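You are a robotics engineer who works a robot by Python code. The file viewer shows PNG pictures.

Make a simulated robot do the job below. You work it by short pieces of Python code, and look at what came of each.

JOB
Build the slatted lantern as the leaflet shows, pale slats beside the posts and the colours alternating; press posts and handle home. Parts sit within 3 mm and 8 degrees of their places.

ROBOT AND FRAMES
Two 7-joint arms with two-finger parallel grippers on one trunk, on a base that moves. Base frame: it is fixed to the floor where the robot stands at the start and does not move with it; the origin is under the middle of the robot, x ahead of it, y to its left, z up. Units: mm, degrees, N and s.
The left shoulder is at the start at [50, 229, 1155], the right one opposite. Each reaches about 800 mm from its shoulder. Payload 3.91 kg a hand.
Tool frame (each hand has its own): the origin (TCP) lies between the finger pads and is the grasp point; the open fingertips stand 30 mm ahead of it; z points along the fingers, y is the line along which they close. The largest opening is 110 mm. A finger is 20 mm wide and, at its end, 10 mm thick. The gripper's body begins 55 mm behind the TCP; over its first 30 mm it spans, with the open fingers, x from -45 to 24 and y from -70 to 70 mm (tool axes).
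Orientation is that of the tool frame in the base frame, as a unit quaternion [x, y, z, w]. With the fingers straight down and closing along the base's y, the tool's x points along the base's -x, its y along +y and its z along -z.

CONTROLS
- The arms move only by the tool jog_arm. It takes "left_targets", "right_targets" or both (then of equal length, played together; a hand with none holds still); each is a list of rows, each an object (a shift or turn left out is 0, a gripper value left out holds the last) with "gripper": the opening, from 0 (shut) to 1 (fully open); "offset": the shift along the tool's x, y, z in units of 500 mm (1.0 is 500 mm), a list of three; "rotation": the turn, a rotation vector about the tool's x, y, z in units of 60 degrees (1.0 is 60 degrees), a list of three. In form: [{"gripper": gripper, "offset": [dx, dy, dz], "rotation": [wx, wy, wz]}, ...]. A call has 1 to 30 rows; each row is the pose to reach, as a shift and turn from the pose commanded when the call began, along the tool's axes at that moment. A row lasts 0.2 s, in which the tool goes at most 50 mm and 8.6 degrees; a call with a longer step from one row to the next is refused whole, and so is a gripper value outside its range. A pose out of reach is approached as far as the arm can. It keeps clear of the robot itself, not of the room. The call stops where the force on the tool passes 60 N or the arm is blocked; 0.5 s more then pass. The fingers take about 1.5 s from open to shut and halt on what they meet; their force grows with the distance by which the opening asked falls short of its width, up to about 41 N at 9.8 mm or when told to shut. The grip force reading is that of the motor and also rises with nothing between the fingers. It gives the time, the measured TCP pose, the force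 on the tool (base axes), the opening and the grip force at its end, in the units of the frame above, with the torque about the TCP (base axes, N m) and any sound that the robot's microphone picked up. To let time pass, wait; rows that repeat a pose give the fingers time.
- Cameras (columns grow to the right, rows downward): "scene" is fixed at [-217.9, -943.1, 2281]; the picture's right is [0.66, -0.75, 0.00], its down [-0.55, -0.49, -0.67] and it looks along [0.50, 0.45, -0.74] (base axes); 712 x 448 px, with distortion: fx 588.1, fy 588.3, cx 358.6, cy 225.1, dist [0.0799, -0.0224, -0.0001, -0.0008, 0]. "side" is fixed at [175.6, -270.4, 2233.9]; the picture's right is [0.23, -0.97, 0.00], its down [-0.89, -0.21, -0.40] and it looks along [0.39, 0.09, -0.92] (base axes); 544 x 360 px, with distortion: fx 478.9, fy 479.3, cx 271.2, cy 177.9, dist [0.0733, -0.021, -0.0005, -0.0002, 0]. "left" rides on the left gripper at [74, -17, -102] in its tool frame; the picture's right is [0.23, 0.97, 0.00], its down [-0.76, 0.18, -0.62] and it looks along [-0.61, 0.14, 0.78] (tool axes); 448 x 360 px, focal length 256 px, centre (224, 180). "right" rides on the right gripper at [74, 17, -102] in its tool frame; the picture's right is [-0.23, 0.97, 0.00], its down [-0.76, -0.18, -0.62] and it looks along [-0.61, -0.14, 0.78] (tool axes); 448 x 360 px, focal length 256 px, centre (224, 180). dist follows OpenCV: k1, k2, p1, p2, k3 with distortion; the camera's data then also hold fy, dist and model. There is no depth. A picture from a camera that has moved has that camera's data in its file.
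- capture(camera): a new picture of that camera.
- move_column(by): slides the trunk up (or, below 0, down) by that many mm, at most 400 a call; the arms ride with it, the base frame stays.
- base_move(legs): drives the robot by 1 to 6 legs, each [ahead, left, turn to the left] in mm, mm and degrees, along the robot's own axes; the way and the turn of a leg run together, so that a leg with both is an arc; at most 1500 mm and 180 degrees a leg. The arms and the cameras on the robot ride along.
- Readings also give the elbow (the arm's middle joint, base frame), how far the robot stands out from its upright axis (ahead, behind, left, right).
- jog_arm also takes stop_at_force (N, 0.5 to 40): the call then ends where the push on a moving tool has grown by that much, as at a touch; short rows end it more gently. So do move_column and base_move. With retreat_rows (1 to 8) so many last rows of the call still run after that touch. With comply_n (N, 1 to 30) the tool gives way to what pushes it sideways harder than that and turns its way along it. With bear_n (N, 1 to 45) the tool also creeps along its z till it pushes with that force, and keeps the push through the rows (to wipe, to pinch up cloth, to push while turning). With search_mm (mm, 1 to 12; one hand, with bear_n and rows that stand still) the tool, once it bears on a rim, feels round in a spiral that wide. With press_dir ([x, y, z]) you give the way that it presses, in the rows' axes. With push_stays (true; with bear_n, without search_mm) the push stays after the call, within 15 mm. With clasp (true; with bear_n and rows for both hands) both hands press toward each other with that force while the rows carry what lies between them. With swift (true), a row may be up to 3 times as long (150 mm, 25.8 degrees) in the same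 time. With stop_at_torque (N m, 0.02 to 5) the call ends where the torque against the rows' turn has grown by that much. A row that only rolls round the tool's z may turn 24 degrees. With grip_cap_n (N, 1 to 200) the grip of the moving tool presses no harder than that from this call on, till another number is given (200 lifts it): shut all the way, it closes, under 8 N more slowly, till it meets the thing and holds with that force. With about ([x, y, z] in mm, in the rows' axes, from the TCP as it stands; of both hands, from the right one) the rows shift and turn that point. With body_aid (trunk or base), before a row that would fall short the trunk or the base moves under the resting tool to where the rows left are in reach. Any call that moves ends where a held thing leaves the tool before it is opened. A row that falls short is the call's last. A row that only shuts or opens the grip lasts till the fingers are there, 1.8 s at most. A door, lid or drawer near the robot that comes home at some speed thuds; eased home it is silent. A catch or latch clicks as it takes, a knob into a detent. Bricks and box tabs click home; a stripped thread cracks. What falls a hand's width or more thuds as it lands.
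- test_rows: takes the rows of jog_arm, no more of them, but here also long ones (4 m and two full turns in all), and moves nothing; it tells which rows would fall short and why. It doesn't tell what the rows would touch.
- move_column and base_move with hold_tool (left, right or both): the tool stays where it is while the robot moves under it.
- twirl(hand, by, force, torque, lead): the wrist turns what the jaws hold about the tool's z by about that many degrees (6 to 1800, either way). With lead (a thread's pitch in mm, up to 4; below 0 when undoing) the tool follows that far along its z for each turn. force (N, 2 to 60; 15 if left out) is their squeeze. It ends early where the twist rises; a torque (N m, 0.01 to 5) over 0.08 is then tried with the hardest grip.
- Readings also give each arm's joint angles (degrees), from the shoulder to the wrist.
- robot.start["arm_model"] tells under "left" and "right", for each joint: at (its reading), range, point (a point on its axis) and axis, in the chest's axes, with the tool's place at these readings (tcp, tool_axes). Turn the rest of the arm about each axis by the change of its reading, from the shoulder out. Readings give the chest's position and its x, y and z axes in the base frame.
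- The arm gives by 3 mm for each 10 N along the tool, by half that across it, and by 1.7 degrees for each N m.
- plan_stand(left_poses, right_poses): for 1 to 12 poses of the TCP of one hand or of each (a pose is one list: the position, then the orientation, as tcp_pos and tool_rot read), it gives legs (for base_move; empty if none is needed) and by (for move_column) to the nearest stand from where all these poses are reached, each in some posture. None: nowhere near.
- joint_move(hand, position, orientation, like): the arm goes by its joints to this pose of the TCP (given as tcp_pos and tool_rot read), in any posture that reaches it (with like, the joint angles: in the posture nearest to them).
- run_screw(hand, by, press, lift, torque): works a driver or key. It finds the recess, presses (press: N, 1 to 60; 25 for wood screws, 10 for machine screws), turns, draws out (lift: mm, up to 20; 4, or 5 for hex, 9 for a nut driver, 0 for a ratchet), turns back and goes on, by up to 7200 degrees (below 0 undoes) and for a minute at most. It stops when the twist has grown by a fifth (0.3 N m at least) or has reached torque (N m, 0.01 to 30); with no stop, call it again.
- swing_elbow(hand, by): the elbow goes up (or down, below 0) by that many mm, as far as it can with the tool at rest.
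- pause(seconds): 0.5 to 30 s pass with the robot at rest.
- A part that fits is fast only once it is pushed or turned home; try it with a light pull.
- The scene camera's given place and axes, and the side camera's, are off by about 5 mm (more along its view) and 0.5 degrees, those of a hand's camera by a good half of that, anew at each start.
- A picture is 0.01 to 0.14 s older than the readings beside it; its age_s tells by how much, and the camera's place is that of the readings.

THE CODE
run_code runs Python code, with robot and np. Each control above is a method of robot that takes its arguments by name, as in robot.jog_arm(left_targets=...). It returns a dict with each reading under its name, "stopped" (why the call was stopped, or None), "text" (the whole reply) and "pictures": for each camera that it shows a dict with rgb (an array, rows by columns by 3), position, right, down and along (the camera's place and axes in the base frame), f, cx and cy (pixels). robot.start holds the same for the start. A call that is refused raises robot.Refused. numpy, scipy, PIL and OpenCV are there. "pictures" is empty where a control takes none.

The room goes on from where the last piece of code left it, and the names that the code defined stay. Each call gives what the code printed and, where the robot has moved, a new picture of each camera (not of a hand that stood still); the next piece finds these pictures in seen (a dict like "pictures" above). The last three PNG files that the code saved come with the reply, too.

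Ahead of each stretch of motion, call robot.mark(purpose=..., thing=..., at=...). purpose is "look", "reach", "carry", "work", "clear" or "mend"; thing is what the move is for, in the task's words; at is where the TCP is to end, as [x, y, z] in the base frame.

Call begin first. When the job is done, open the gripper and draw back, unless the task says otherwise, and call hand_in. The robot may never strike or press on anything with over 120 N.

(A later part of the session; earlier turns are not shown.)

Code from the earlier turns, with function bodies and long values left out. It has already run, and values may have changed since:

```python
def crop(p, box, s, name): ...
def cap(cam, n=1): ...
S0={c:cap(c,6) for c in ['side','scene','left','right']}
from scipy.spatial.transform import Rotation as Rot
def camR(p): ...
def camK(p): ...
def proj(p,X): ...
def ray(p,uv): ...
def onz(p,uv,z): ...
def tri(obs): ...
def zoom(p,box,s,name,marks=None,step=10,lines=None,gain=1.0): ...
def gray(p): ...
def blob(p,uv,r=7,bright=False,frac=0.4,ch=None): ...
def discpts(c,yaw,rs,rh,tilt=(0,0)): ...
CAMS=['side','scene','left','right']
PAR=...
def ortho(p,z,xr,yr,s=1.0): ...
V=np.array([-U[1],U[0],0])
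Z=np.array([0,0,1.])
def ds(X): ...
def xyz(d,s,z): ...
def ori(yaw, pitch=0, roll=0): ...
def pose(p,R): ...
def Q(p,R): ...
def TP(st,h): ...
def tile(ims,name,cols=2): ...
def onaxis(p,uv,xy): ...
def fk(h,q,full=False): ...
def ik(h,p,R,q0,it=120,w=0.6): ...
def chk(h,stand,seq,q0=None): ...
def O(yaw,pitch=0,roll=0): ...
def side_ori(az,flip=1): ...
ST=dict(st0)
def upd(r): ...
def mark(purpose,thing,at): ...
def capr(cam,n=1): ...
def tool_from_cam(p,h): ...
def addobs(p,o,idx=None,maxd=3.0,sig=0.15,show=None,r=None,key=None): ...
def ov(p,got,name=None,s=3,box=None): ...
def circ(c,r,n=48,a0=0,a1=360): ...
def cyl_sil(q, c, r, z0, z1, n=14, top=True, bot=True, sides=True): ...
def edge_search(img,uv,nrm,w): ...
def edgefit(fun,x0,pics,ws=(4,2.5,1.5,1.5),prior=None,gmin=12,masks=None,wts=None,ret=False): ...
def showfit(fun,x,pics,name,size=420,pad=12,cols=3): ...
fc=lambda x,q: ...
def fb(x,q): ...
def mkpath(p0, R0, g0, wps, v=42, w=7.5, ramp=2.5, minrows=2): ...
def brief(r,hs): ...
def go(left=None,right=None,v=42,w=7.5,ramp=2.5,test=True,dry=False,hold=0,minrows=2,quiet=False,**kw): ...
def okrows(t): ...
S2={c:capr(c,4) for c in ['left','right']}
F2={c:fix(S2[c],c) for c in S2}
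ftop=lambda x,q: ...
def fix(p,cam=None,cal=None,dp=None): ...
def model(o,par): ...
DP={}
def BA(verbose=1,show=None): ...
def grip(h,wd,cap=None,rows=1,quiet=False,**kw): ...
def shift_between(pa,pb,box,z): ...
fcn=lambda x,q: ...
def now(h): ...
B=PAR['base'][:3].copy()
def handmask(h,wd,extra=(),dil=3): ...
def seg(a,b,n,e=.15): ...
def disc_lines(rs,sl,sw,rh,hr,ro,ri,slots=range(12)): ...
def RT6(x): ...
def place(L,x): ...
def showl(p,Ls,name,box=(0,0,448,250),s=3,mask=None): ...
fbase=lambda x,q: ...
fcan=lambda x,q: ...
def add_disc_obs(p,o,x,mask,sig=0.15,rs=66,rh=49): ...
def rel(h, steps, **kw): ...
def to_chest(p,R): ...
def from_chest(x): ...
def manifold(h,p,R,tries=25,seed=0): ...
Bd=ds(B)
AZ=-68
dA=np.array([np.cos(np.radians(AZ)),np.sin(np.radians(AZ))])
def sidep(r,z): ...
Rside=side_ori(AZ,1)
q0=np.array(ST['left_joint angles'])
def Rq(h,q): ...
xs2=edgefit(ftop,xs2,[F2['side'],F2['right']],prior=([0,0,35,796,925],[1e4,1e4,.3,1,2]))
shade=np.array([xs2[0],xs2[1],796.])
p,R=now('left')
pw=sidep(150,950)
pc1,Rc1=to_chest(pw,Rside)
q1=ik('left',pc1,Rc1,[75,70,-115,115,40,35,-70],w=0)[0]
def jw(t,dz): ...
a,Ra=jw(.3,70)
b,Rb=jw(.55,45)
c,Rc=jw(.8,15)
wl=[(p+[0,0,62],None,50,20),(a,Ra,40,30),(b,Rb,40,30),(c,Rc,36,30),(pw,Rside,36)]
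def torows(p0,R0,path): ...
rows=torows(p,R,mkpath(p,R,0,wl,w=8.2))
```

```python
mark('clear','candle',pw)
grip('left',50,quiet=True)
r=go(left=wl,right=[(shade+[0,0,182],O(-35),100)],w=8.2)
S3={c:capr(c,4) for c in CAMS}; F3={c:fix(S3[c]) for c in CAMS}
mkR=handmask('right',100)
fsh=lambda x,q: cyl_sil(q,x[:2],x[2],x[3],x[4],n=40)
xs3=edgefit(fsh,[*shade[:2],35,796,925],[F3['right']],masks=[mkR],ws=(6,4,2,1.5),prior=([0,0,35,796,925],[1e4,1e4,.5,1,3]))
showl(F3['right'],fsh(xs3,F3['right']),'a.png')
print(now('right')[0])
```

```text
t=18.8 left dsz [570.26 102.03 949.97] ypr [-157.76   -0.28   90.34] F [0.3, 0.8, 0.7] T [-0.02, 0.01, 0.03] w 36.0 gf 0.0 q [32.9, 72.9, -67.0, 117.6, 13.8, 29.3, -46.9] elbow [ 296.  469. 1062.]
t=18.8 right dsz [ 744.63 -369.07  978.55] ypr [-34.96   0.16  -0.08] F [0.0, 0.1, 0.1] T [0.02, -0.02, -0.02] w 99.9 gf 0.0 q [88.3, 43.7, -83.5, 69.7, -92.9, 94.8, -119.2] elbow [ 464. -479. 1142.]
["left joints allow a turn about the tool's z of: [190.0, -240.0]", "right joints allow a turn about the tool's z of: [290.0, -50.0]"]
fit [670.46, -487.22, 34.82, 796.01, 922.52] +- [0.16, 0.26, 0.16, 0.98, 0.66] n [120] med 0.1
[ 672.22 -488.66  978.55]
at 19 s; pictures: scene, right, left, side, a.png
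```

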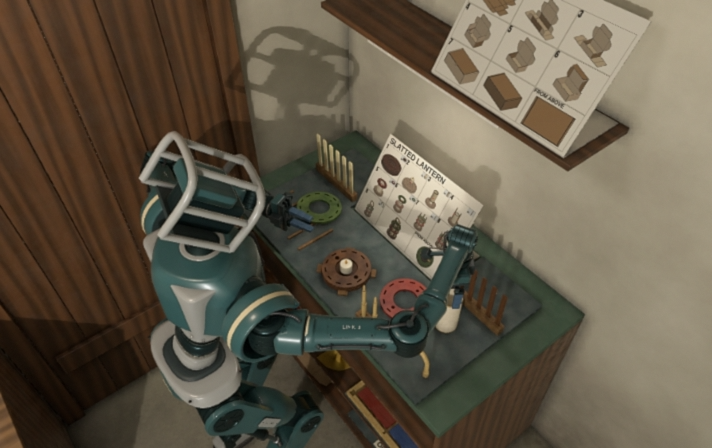

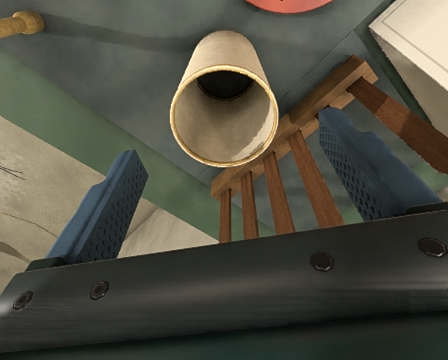

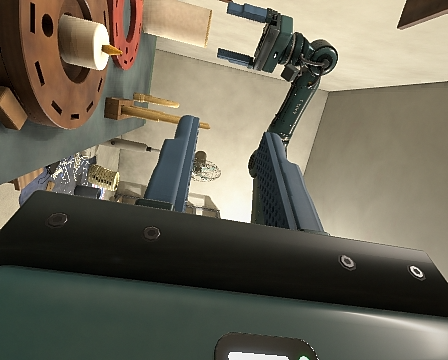

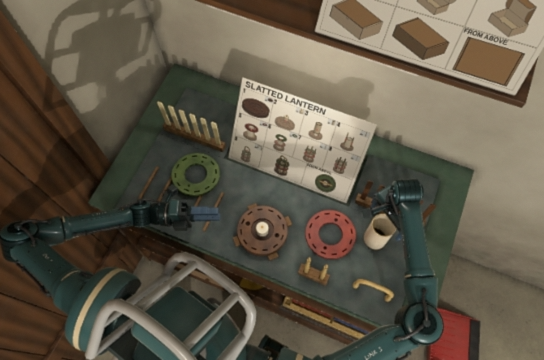

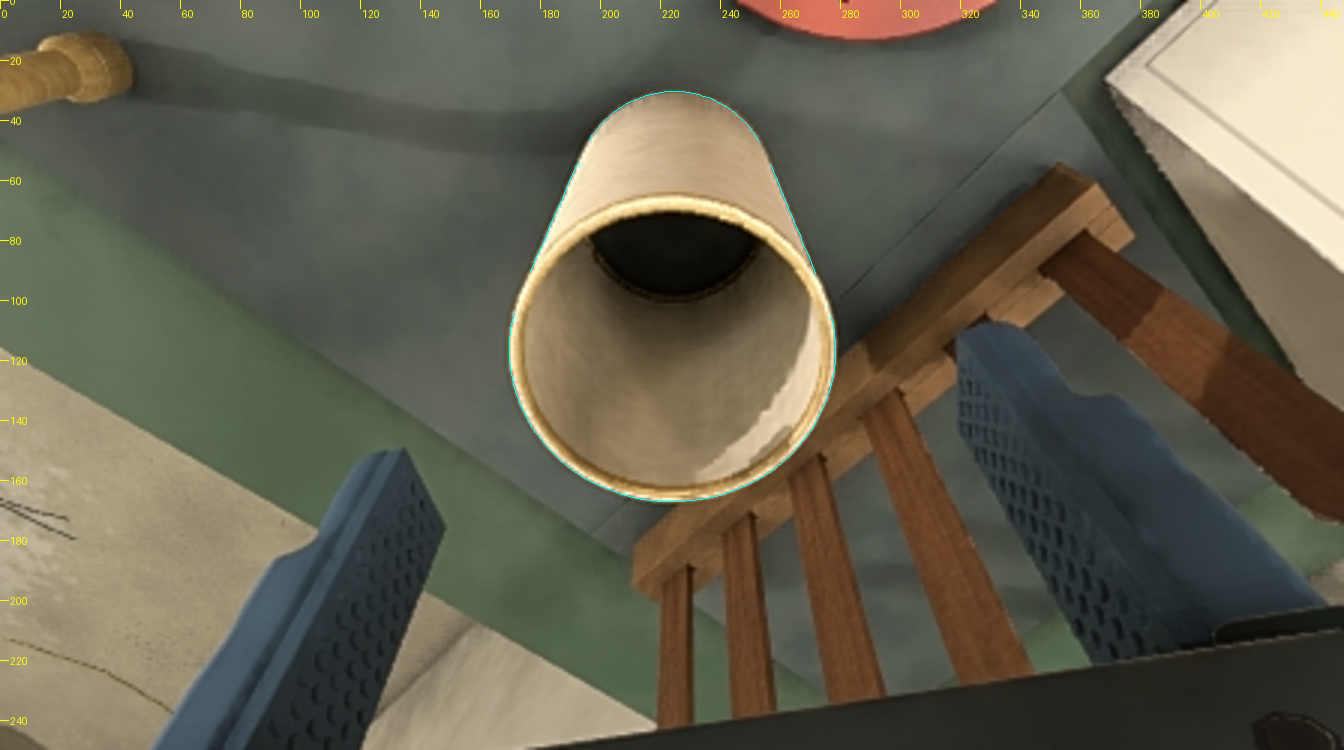

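```python
shade=np.array([xs3[0],xs3[1],796.]); pc_r,_=tool_from_cam(S3['right'],'right')
mark('reach','shade',shade+[0,0,126])
r=rel('right',[([shade[0]-pc_r[0],shade[1]-pc_r[1],922-pc_r[2]],None,88)],v=30)
r=grip('right',0,16)
p,R=now('right'); zg=p[2]
pe=capr('right',2)
assert 62<ST['right_gripper_width']<71
mark('carry','shade',[B[0],B[1],zg+14.5])
B=PAR['base'][:3].copy()
r=go(right=[(p+[0,0,78],None,None,45),([B[0],B[1],zg+80],O(-35),None,12),([B[0],B[1],zg+28],O(-35))],v=40)
pf=capr('right',4); q=fix(pf); tp,tR=now('right')
zoom(pf,(0,0,448,250),3,'a.png',marks=proj(q,model('base',PAR)),step=20)
pl=capr('left',3); zoom(pl,(0,0,300,200),4,'b.png',marks=proj(fix(pl),model('base',PAR)),step=20)
```

```text
t=20.2 right dsz [ 744.82 -368.09  921.12] ypr [-34.87   0.19  -0.08] F [0.2, -1.4, 1.0] T [0.0, 0.01, 0.0] w 88.1 gf 0.1 q [82.7, 43.7, -84.8, 69.7, -94.9, 88.5, -119.2] elbow [ 466. -477. 1125.]
["right joints allow a turn about the tool's z of: [290.0, -50.0]"]
t=21.5 right dsz [ 744.81 -368.35  920.97] ypr [-34.87   0.18  -0.08] F [0.2, -0.9, -0.5] T [0.0, -0.02, -0.01] w 68.2 gf 13.5 q [82.7, 43.7, -84.8, 69.7, -94.9, 88.5, -119.2] elbow [ 466. -481. 1123.]
["right joints allow a turn about the tool's z of: [290.0, -50.0]"]
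t=24.7 right dsz [624.02 -34.5  949.95] ypr [-35.1    0.14   0.07] F [-0.7, 0.8, -0.7] T [-0.03, 0.0, -0.02] w 68.1 gf 13.1 q [85.5, 11.4, -86.6, 88.5, -94.4, 92.3, -68.1] elbow [ 537. -323. 1128.]
["right joints allow a turn about the tool's z of: [240.0, -100.0]"]
at 25 s; pictures: scene, right, side, a.png, b.png
```

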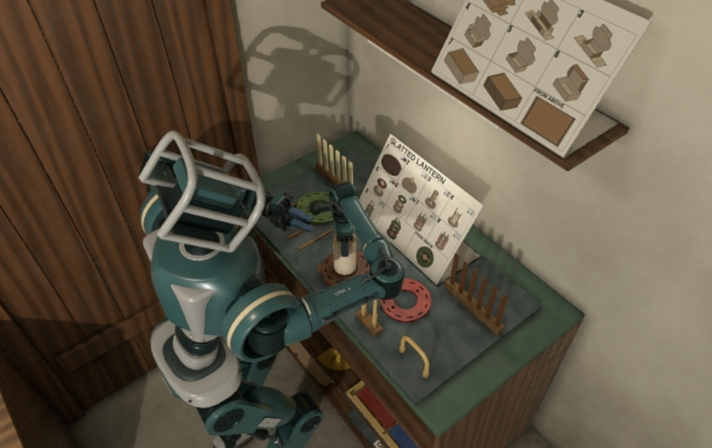

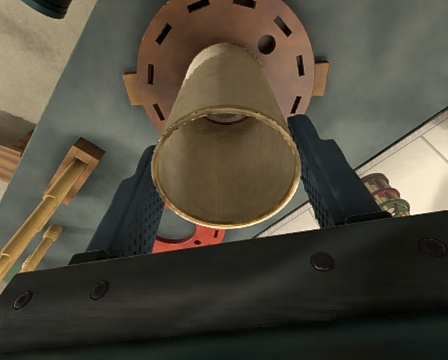

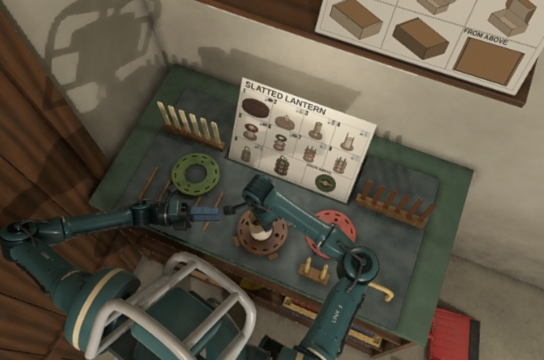

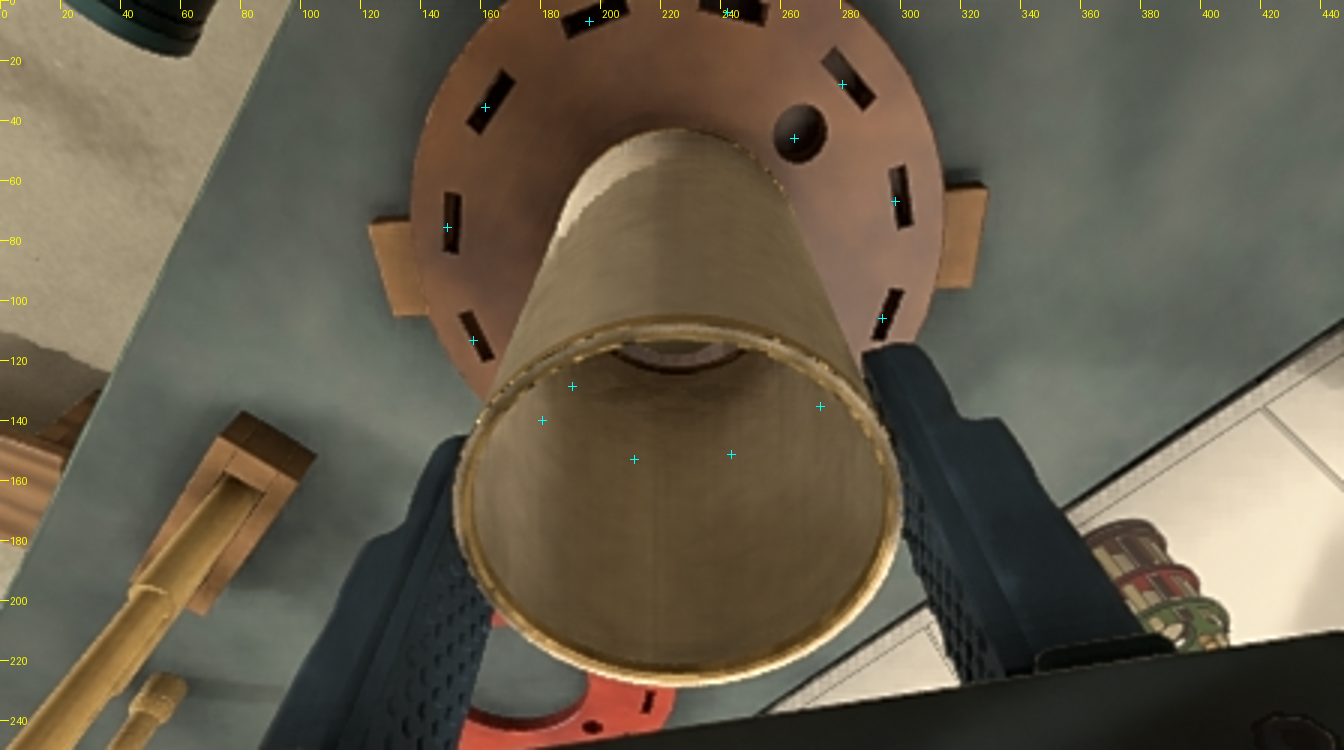

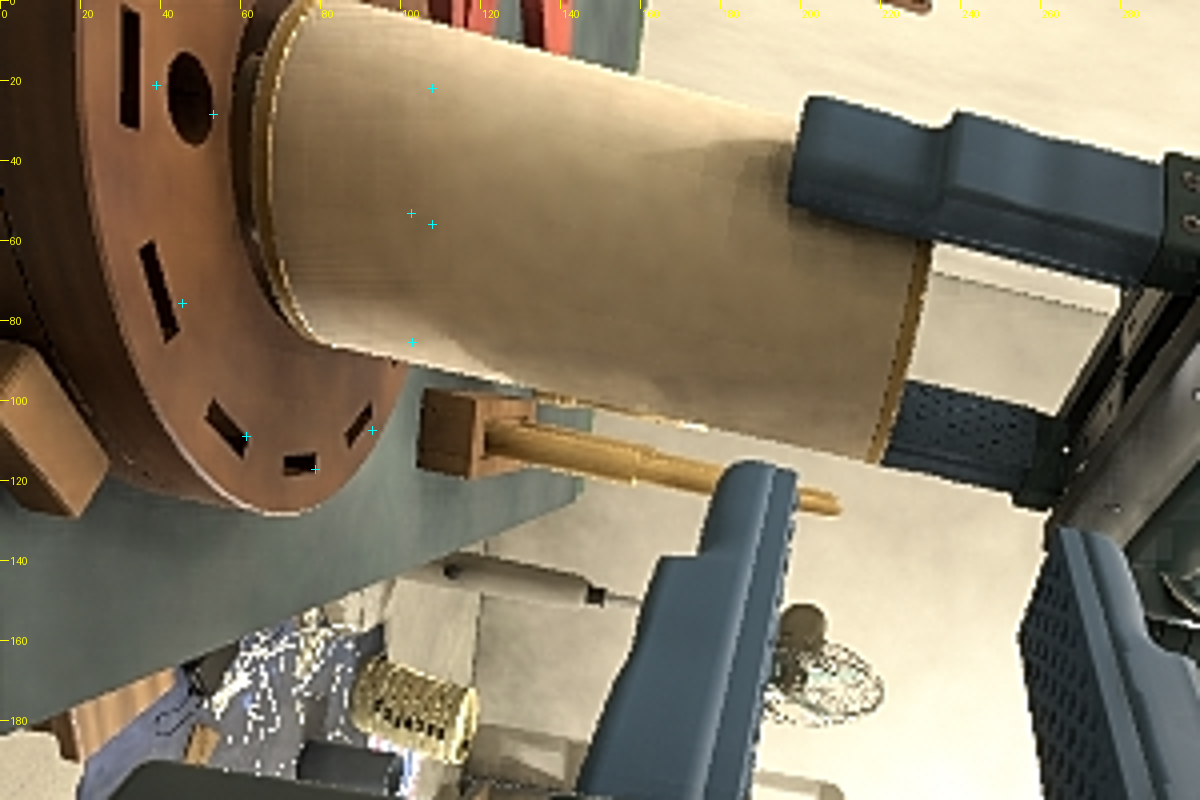

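```python
def hull_cyl(q,c,r,z0,z1): return proj(q,np.r_[circ([c[0],c[1],z0],r,24),circ([c[0],c[1],z1],r,24)])
fB=lambda x,q: place(disc_lines(66,17,4.8,49,7.2,77.3,0),x)
qR=fix(pf); qL=fix(pl); tp,tR=now('right')
mR=handmask('right',68,[hull_cyl(qR,tp,36,821,955)])
mL=handmask('left',36,[hull_cyl(qL,tp,36,815,955)])
xR=edgefit(fB,[*B,80.3,0,0],[qR],masks=[mR],ws=(4,2.5,1.5,1.5))
xL=edgefit(fB,[B[0],B[1],B[2]-3.5,80.3,0,0],[qL],masks=[mL],ws=(3,2.5,1.5,1.5),prior=([0,0,0,0,0,0],[1e4,1e4,1e4,1e4,.3,.3]))
print(add_disc_obs(pf,'base',xR,mR,0.3),add_disc_obs(pl,'base',xL,mL,0.3))
BA(1,['rs','rh','base','red','cand','fing'])
tile([showl(qR,fB(xR,qR),None,box=(120,0,330,140),s=4,mask=mR),showl(qL,fB(xL,qL),None,box=(0,0,140,140),s=4,mask=mL)],'a.png')
```

```text
fit [611.57, -140.73, 818.14, 80.22, -0.13, -0.18] +- [0.06, 0.04, 0.18, 0.06, 0.32, 0.28] n [139] med 0.17
fit [612.38, -139.84, 816.54, 80.38, 0.08, 0.02] +- [0.2, 0.63, 0.34, 0.15, 0.11, 0.12] n [103] med 0.1
8 6
cost 131.7
side [0.18 4.31 0.26 0.32 0.09 0.03 0.  ] +- [2.68 3.28 1.81 0.12 0.1  0.07 0.01]
scene [ 0.53  1.4   7.13 -0.03 -0.33 -0.49  0.  ] +- [3.02 3.04 2.72 0.09 0.09 0.08 0.01]
left [-2.39  0.84 -0.82  0.01 -0.25  0.13 -0.  ] +- [0.23 0.36 0.46 0.08 0.07 0.06 0.01]
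right [-0.49 -3.01  5.96  0.37 -0.09 -0.02 -0.  ] +- [0.24 0.39 0.48 0.09 0.08 0.06 0.01]
rs [65.816] +- [0.08]
rh [48.871] +- [0.08]
base [611.891, -141.975, 816.866, 80.29, -0.0, -0.0] +- [0.26 0.3  0.4  0.06 0.   0.  ]
red [651.42, -349.945, 802.709, -9.824, 0.0, -0.0] +- [0.39 0.43 0.53 0.08 0.   0.  ]
cand [741.033, -119.494, 826.61] +- [0.6  0.43 0.94]
fing [9.686, 55.884, 30.109, -0.04] +- [0.09 0.19 0.46 0.18]
right 0 [-0.5  -0.12  0.7  -0.01  0.01 -0.03]
left 0 [ 0.16 -0.02  0.05 -0.02 -0.    0.01]
right t1.9 [ 0.36  0.64 -0.15  0.04 -0.01 -0.  ]
left t1.9 [-0.28  0.4   0.1   0.02  0.01 -0.02]
left t4.2 [ 0.08 -0.73  0.   -0.01 -0.   -0.01]
left t9.6 [ 0.19  0.67 -0.42  0.   -0.    0.04]
right t24.7 [-0.08 -0.63 -0.12 -0.02  0.01  0.01]
left t24.7 [ 0.07 -0.19 -0.01 -0.   -0.    0.  ]
at 25 s; pictures: a.png
```

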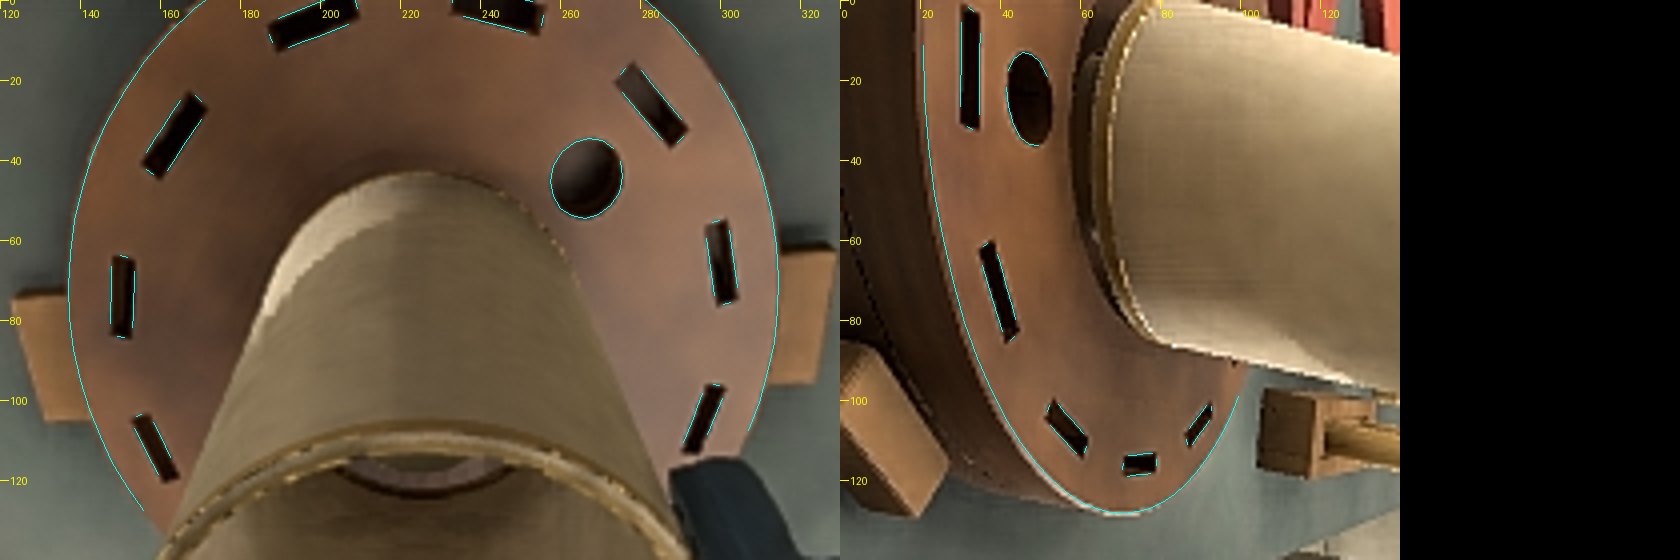

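```python
def fixd(p): return fix(p,dp=DP.get((id(p),p['cam'])))
def tilt_cyl(q,b,t,r,n=30,top=True,bot=True):
    b=np.array(b,float); t=np.array(t,float); L=np.linalg.norm(t-b); ax=(t-b)/L
    Rr=Rot.from_rotvec(np.cross(Z,ax)).as_matrix(); qq={'position':Rr.T@(np.array(q['position'])-b)}
    return [l@Rr.T+b for l in cyl_sil(qq,[0,0],r,0,L,n,top=top,bot=bot)]
qR=fixd(pf); qL=fixd(pl)
fs2=lambda x,q: tilt_cyl(q,x[:3],x[3:6],x[6],n=40,top=(q['cam']=='right'))
xs4=edgefit(fs2,[tp[0],tp[1],823,tp[0],tp[1],950,34.9],[qR,qL],masks=[handmask('right',68,dil=0),handmask('left',36,[np.array([(195,20),(300,20),(300,130),(225,125),(195,60)])])],ws=(4,2.5,1.5,1.5),gmin=8)
B=PAR['base'][:3].copy(); print('bottom-base',xs4[:3]-B,'top-base',xs4[3:6]-B,'tcp',tp-B)
tile([showl(qR,fs2(xs4,qR),None,box=(140,20,310,240),s=4),showl(qL,fs2(xs4,qL),None,box=(40,0,240,140),s=4.5)],'a.png')
```

```text
fit [609.49, -138.38, 824.2, 609.55, -139.17, 950.75, 34.52] +- [0.07, 0.13, 0.07, 0.1, 0.16, 0.16, 0.05] n [102, 67] med 0.17
bottom-base [-2.4   3.59  7.34] top-base [ -2.34   2.8  133.88] tcp [ -2.49   3.36 133.08]
at 25 s; pictures: a.png
```

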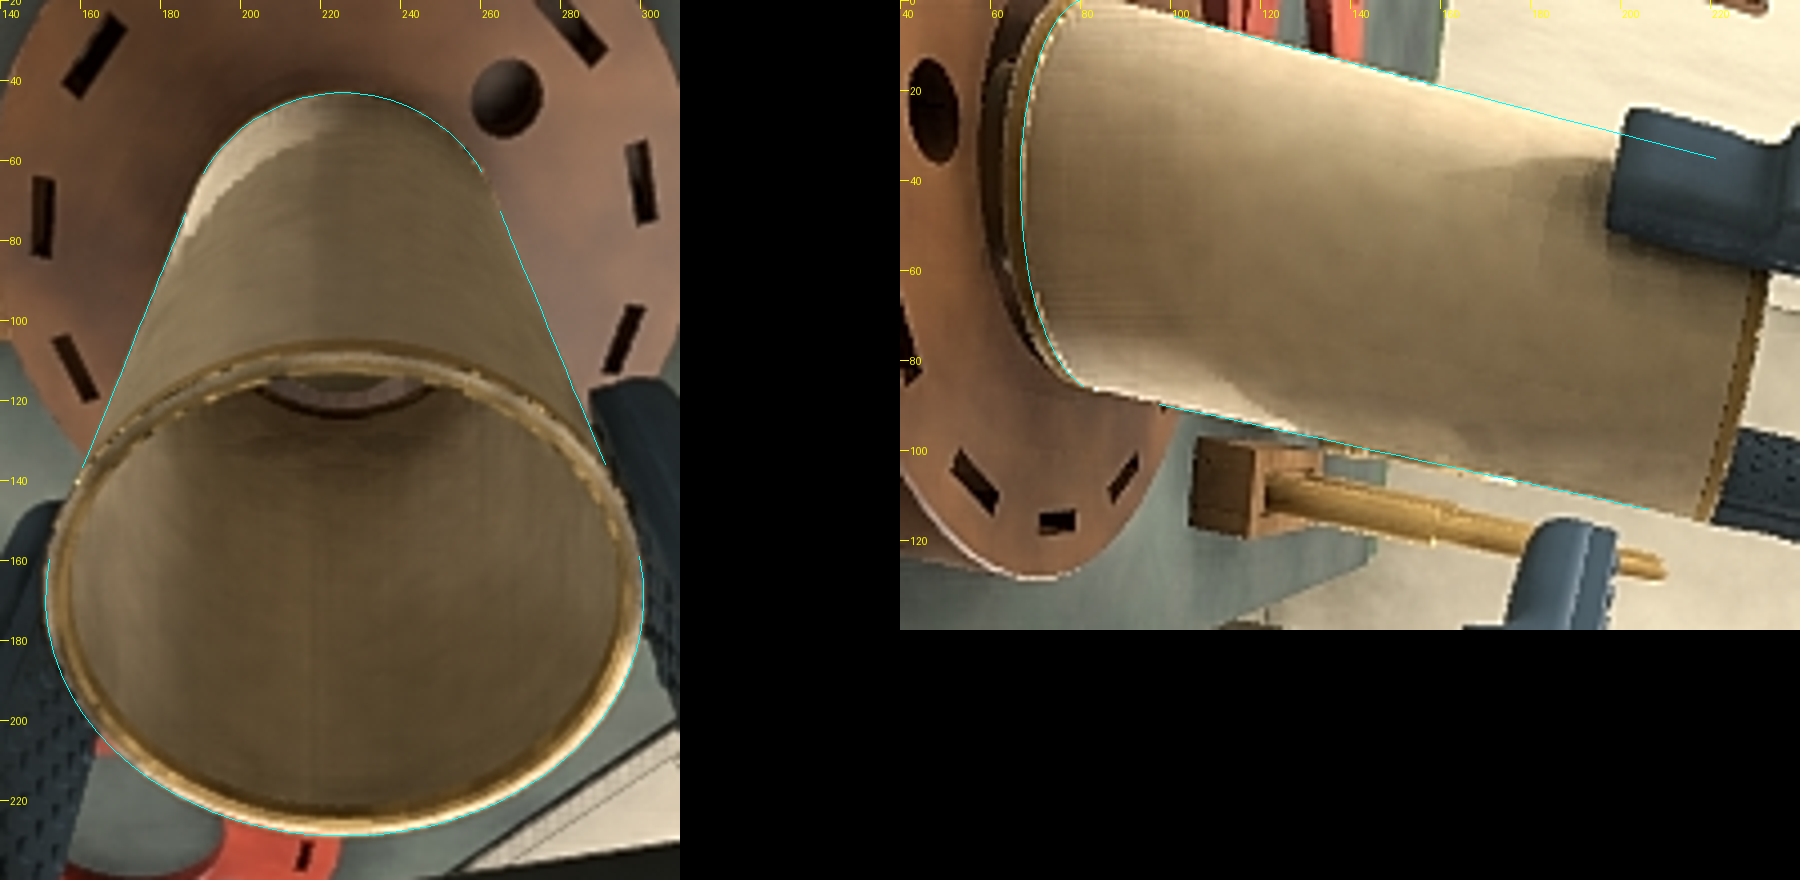

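```python
r=rel('right',[([2.4,-3.4,-1.5],),([2.4,-3.4,-18],)],v=4,ramp=1,stop_at_force=3)
def reg(p,mask,ws=(4,2.5,1.5,1.5),verbose=True,sig=(.8,.1),fun=None):
    # camera pose of picture p adjusted so that the base lies where the model has it
    q0=fix(p); b=PAR['base']; L0=place(disc_lines(66,17,4.8,49,7.2,77.3,0),[b[0],b[1],b[2],b[3],0,0]) if fun is None else fun
    c=np.array(q0['position'])
    def f(x,q):
        M=Rot.from_rotvec(np.radians(x[3:6])).as_matrix(); return [(l-c-x[:3])@M+c for l in L0]
    x=edgefit(f,np.zeros(6),[q0],masks=[mask],ws=ws,prior=(np.zeros(6),[sig[0]]*3+[sig[1]]*3))
    return fix(p,dp=x)
pf2=capr('right',3); pl2=capr('left',3); tp,tR=now('right')
qR=reg(pf2,handmask('right',68,[hull_cyl(fix(pf2),tp,36,812,tp[2]+3)])); qL=reg(pl2,handmask('left',36,[hull_cyl(fix(pl2),tp,36,815,955)]))
fs3=lambda x,q: tilt_cyl(q,[x[0],x[1],822],x[2:5],x[5],n=40,top=(q['cam']=='right'),bot=False)
xs5=edgefit(fs3,[tp[0],tp[1],tp[0],tp[1],tp[2]+1,34.6],[qR,qL],masks=[handmask('right',68,dil=0),handmask('left',36,[np.array([(175,10),(300,20),(300,130),(205,125),(175,60)])])],gmin=8)
print('bottom-base',xs5[:2]-B[:2],'top-base',xs5[2:5]-B)
tile([showl(qR,fs3(xs5,qR),None,box=(140,20,310,240),s=3),showl(qL,fs3(xs5,qL),None,box=(20,0,240,140),s=4)],'a.png')
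```

```text
t=26.6 right dsz [628.45 -39.17 936.38] ypr [-34.99   0.11   0.16] F [0.1, 0.3, -0.4] T [0.05, 0.01, 0.01] w 68.1 gf 13.2 q [84.4, 12.0, -87.4, 88.1, -95.4, 91.1, -69.1] elbow [ 537. -325. 1122.]
STOPPED stopped in row 7 (right hand): the force on the tool changed by as much as was asked; the commanded pose now lies on the row's line, as far along as the tool got
["right joints allow a turn about the tool's z of: [250.0, -100.0]", "stopped in row 7 (right hand): the force on the tool changed by as much as was asked; the commanded pose now lies on the row's line, as far along as the tool got"]
fit [-0.87, -0.4, 1.53, -0.02, 0.03, -0.02] +- [0.41, 0.37, 0.18, 0.09, 0.1, 0.05] n [123] med 0.16
fit [-0.99, 0.44, -0.48, 0.01, 0.02, -0.08] +- [0.5, 0.43, 0.41, 0.07, 0.08, 0.11] n [106] med 0.11
fit [612.35, -143.29, 612.37, -143.9, 938.88, 34.55] +- [0.1, 0.23, 0.13, 0.21, 0.16, 0.05] n [61, 28] med 0.11
bottom-base [ 0.45 -1.31] top-base [  0.48  -1.93 122.02]
at 27 s; pictures: scene, right, side, a.png
```

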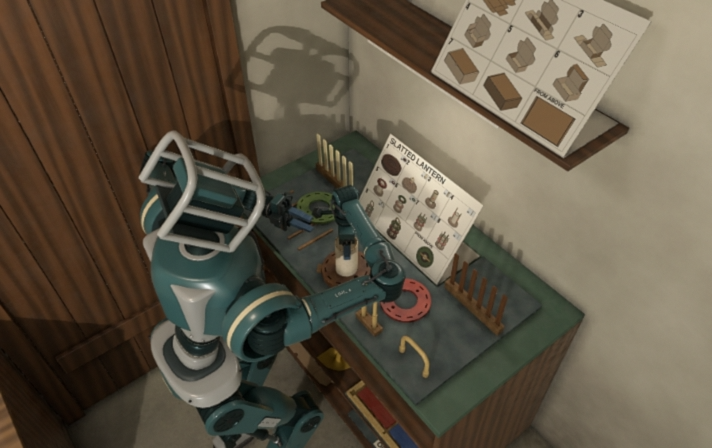

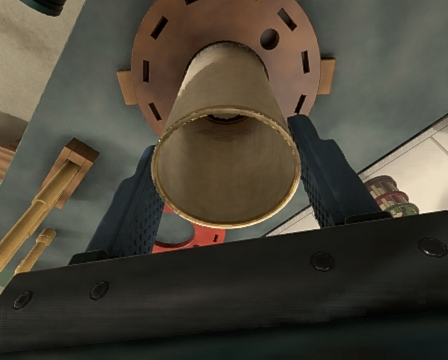

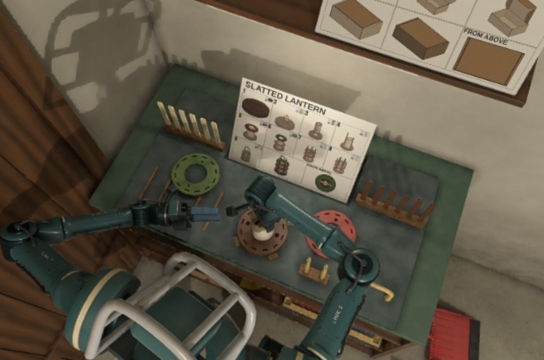

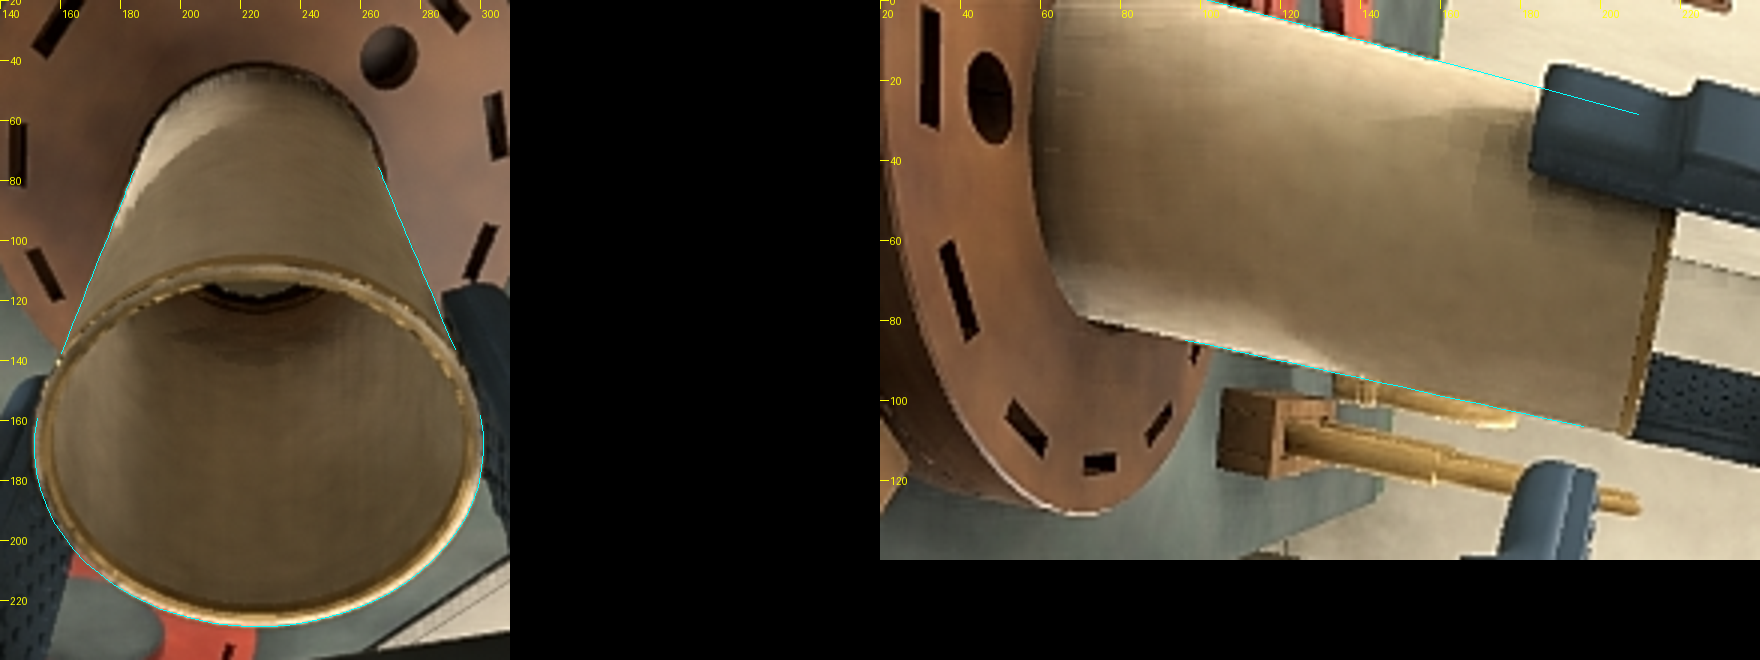

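```python
r=rel('right',[([-0.4,1.25,0],)],v=2,ramp=1)
def shade_meas():
    pf2=capr('right',3); pl2=capr('left',3); tp,tR=now('right')
    qR=reg(pf2,handmask('right',68,[hull_cyl(fix(pf2),tp,36,812,tp[2]+3)])); qL=reg(pl2,handmask('left',36,[hull_cyl(fix(pl2),tp,36,815,955)]))
    x=edgefit(fs3,[tp[0],tp[1],tp[0],tp[1],939,34.6],[qR,qL],masks=[handmask('right',68,dil=0),handmask('left',36,[np.array([(175,10),(300,20),(300,130),(205,125),(175,60)])])],gmin=8)
    print('bottom-base',x[:2]-B[:2],'top-base',x[2:5]-B); return qR,qL
qR,qL=shade_meas()
# posts in the rack, from the views so far
fp=lambda x,q: cyl_sil(q,x[:2],x[2],x[5],x[6],n=16,top=False,bot=False)+cyl_sil(q,x[:2],x[3],x[6],x[7],n=16,top=False,bot=False)+cyl_sil(q,x[:2],x[4],x[7],x[8],n=8,top=False,bot=False)
def postfit(xy,pics,masks=None,z=(815,870,932,953)):
    return edgefit(lambda x,q: fp(np.r_[x,z],q),[xy[0],xy[1],7,5,3],pics,masks=masks,ws=(3,2,1.5,1.5))
Q0=fixd(S0['right'])
x1=postfit(PAR['post1'],[Q0,qR,qL],[None,handmask('right',68),handmask('left',36)]); print(PAR['post1'],PAR['post2'])
showfit(lambda x,q: fp(np.r_[x,815,870,932,953],q),x1,[Q0,qR,qL],'a.png',size=520)
```

```text
t=27.2 right dsz [627.33 -38.52 936.98] ypr [-35.07  -0.01   0.09] F [-1.1, -0.1, 0.1] T [0.01, -0.01, -0.02] w 68.1 gf 13.3 q [84.5, 11.9, -87.5, 88.2, -95.4, 91.1, -68.9] elbow [ 537. -325. 1122.]
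["right joints allow a turn about the tool's z of: [250.0, -100.0]"]
fit [-0.89, 0.15, 1.53, 0.01, 0.04, 0.01] +- [0.43, 0.35, 0.17, 0.09, 0.11, 0.05] n [122] med 0.14
fit [-0.87, 0.3, -0.45, 0.02, 0.03, -0.11] +- [0.55, 0.45, 0.43, 0.07, 0.08, 0.13] n [104] med 0.11
fit [611.82, -142.63, 611.84, -143.0, 939.1, 34.47] +- [0.1, 0.19, 0.12, 0.19, 0.16, 0.05] n [61, 29] med 0.11
bottom-base [-0.07 -0.65] top-base [ -0.05  -1.02 122.23]
Traceback (most recent call last):
  File "code38", line 13, in <module>
    Q0=fixd(S0['right'])
  File "code36", line 2, in fixd
    def fixd(p): return fix(p,dp=DP.get((id(p),p['cam'])))
                                               ~^^^^^^^
KeyError: 'cam'
at 27 s; pictures: scene, side
```

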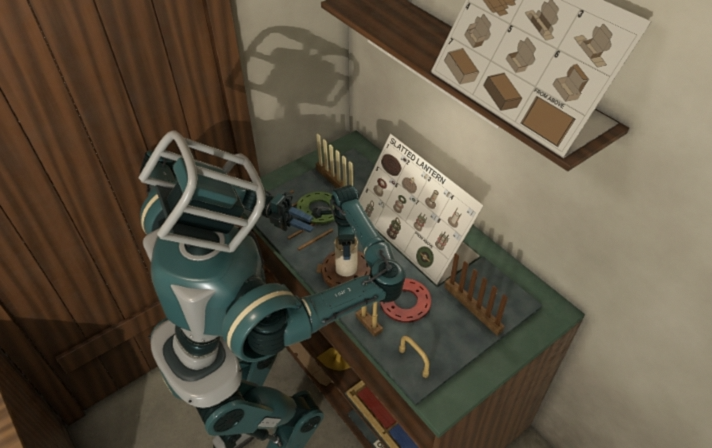

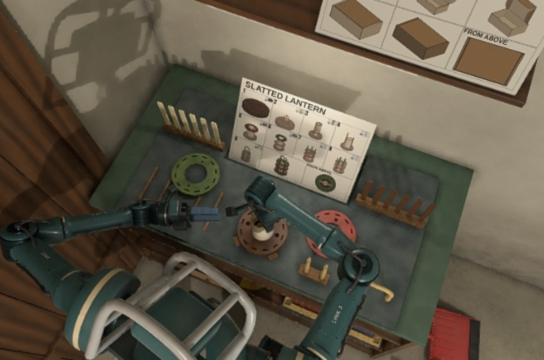

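```python
for c in CAMS: S0[c]['cam']=c
Q0=fixd(S0['right'])
def postsil(x,q,n=16):  # x: x,y,r1,r2,r3,z0,z1,z2,z3
    return fp(x,q)
x1=postfit(PAR['post1'],[Q0,qR,qL],[None,handmask('right',68),handmask('left',36)]); print(PAR['post1'],PAR['post2'])
showfit(lambda x,q: fp(np.r_[x,815,870,932,953],q),x1,[Q0,qR,qL],'a.png',size=520)
for nm,uv in dict(rack=(166.2,121.6),sh1=(159.3,140.3),sh2=(149,166.3),tip=(144.3,176.8)).items(): print(nm,onaxis(Q0,uv,x1))
for nm,uv in dict(rack=(122,109),sh1=(158.8,116),tip=(210.3,126)).items(): print(nm,onaxis(qL,uv,x1))
```

```text
fit [520.67, -299.21, 7.2, 5.56, 3.96] +- [0.06, 0.11, 0.08, 0.07, 0.22] n [38, 22, 22] med 0.16
[ 519.23 -297.99  953.94] [ 510.95 -346.75  954.97]
rack (np.float64(809.5736993062142), np.float64(1.104796333360372), np.float64(1.631102083894257))
sh1 (np.float64(867.3499712899816), np.float64(0.2217341052641588), np.float64(1.436318497549693))
sh2 (np.float64(929.3704191026252), np.float64(0.03001937922211659), np.float64(1.2387692826644983))
tip (np.float64(950.1489567779681), np.float64(0.507559809099812), np.float64(1.1762849081499633))
rack (np.float64(812.2997293408561), np.float64(1.2129084945400583), np.float64(1.755150192418404))
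sh1 (np.float64(869.6555178286869), np.float64(0.16703759964714002), np.float64(1.7102439932942444))
tip (np.float64(953.9465944994927), np.float64(1.0443162357826232), np.float64(1.6963674313606714))
at 27 s; pictures: a.png
```

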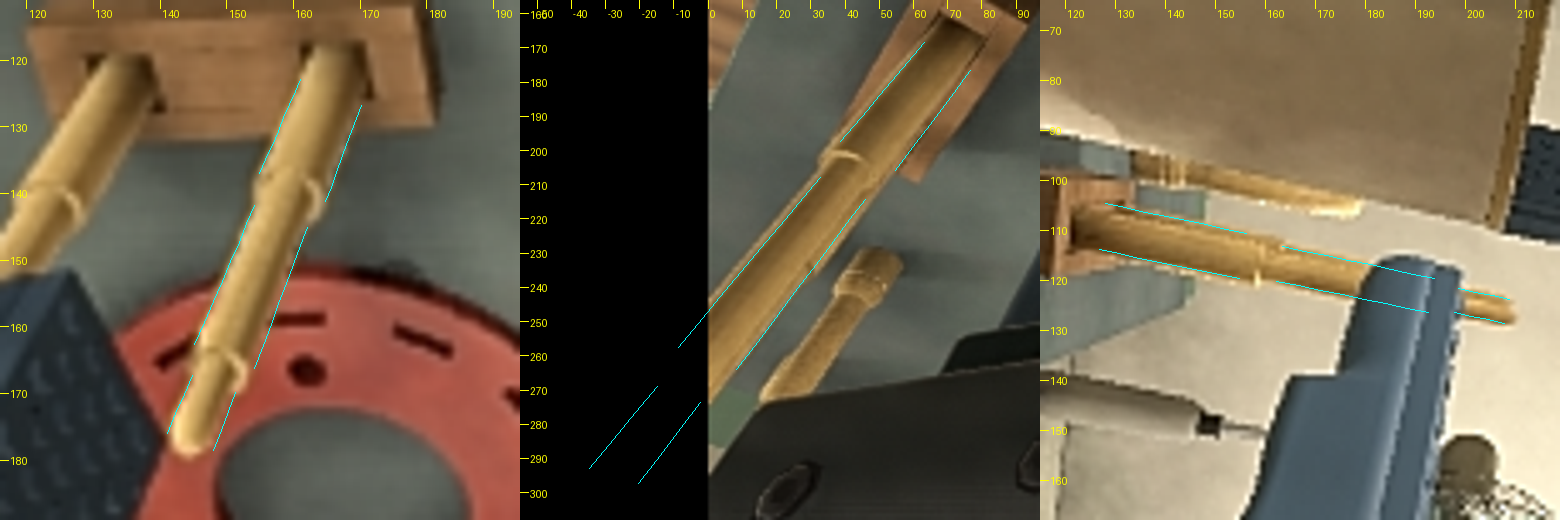

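```python
post1=np.array([520.5,-299.0,0]); p,R=now('right')
mark('clear','shade',p+[0,0,60])
grip('right',84,quiet=True)
mark('reach','post',post1+[0,0,992])
r=go(right=[(p+[0,0,62],None,84,22),(post1+[0,0,1002],O(-90),34,10),(post1+1.5*V+[0,0,988],O(-90),34)])
pg=capr('right',4); pl3=capr('left',3); tp,tR=now('right')
qg=fix(pg); ql=reg(pl3,handmask('left',36,[hull_cyl(fix(pl3),B,36,815,940)]))
zoom(pg,(120,0,330,200),5,'a.png',marks=proj(qg,[post1+[0,0,z] for z in (812,868.5,930,953)]))
zoom(pl3,(100,60,300,190),6,'b.png',marks=proj(ql,[post1+[0,0,z] for z in (812,868.5,930,953)]))
```

```text
t=30.7 right dsz [ 562.56 -206.22  987.31] ypr [-90.1    0.04   0.01] F [0.5, -0.1, 0.5] T [0.01, 0.0, 0.01] w 35.9 gf 0.1 q [86.8, 45.2, -81.2, 119.5, -88.7, 96.8, -15.8] elbow [ 467. -488. 1140.]
["right joints allow a turn about the tool's z of: [180.0, -150.0]"]
fit [-0.99, 0.51, -0.37, 0.03, 0.01, -0.07] +- [0.48, 0.43, 0.41, 0.07, 0.07, 0.11] n [105] med 0.11
at 31 s; pictures: scene, right, side, a.png, b.png
```

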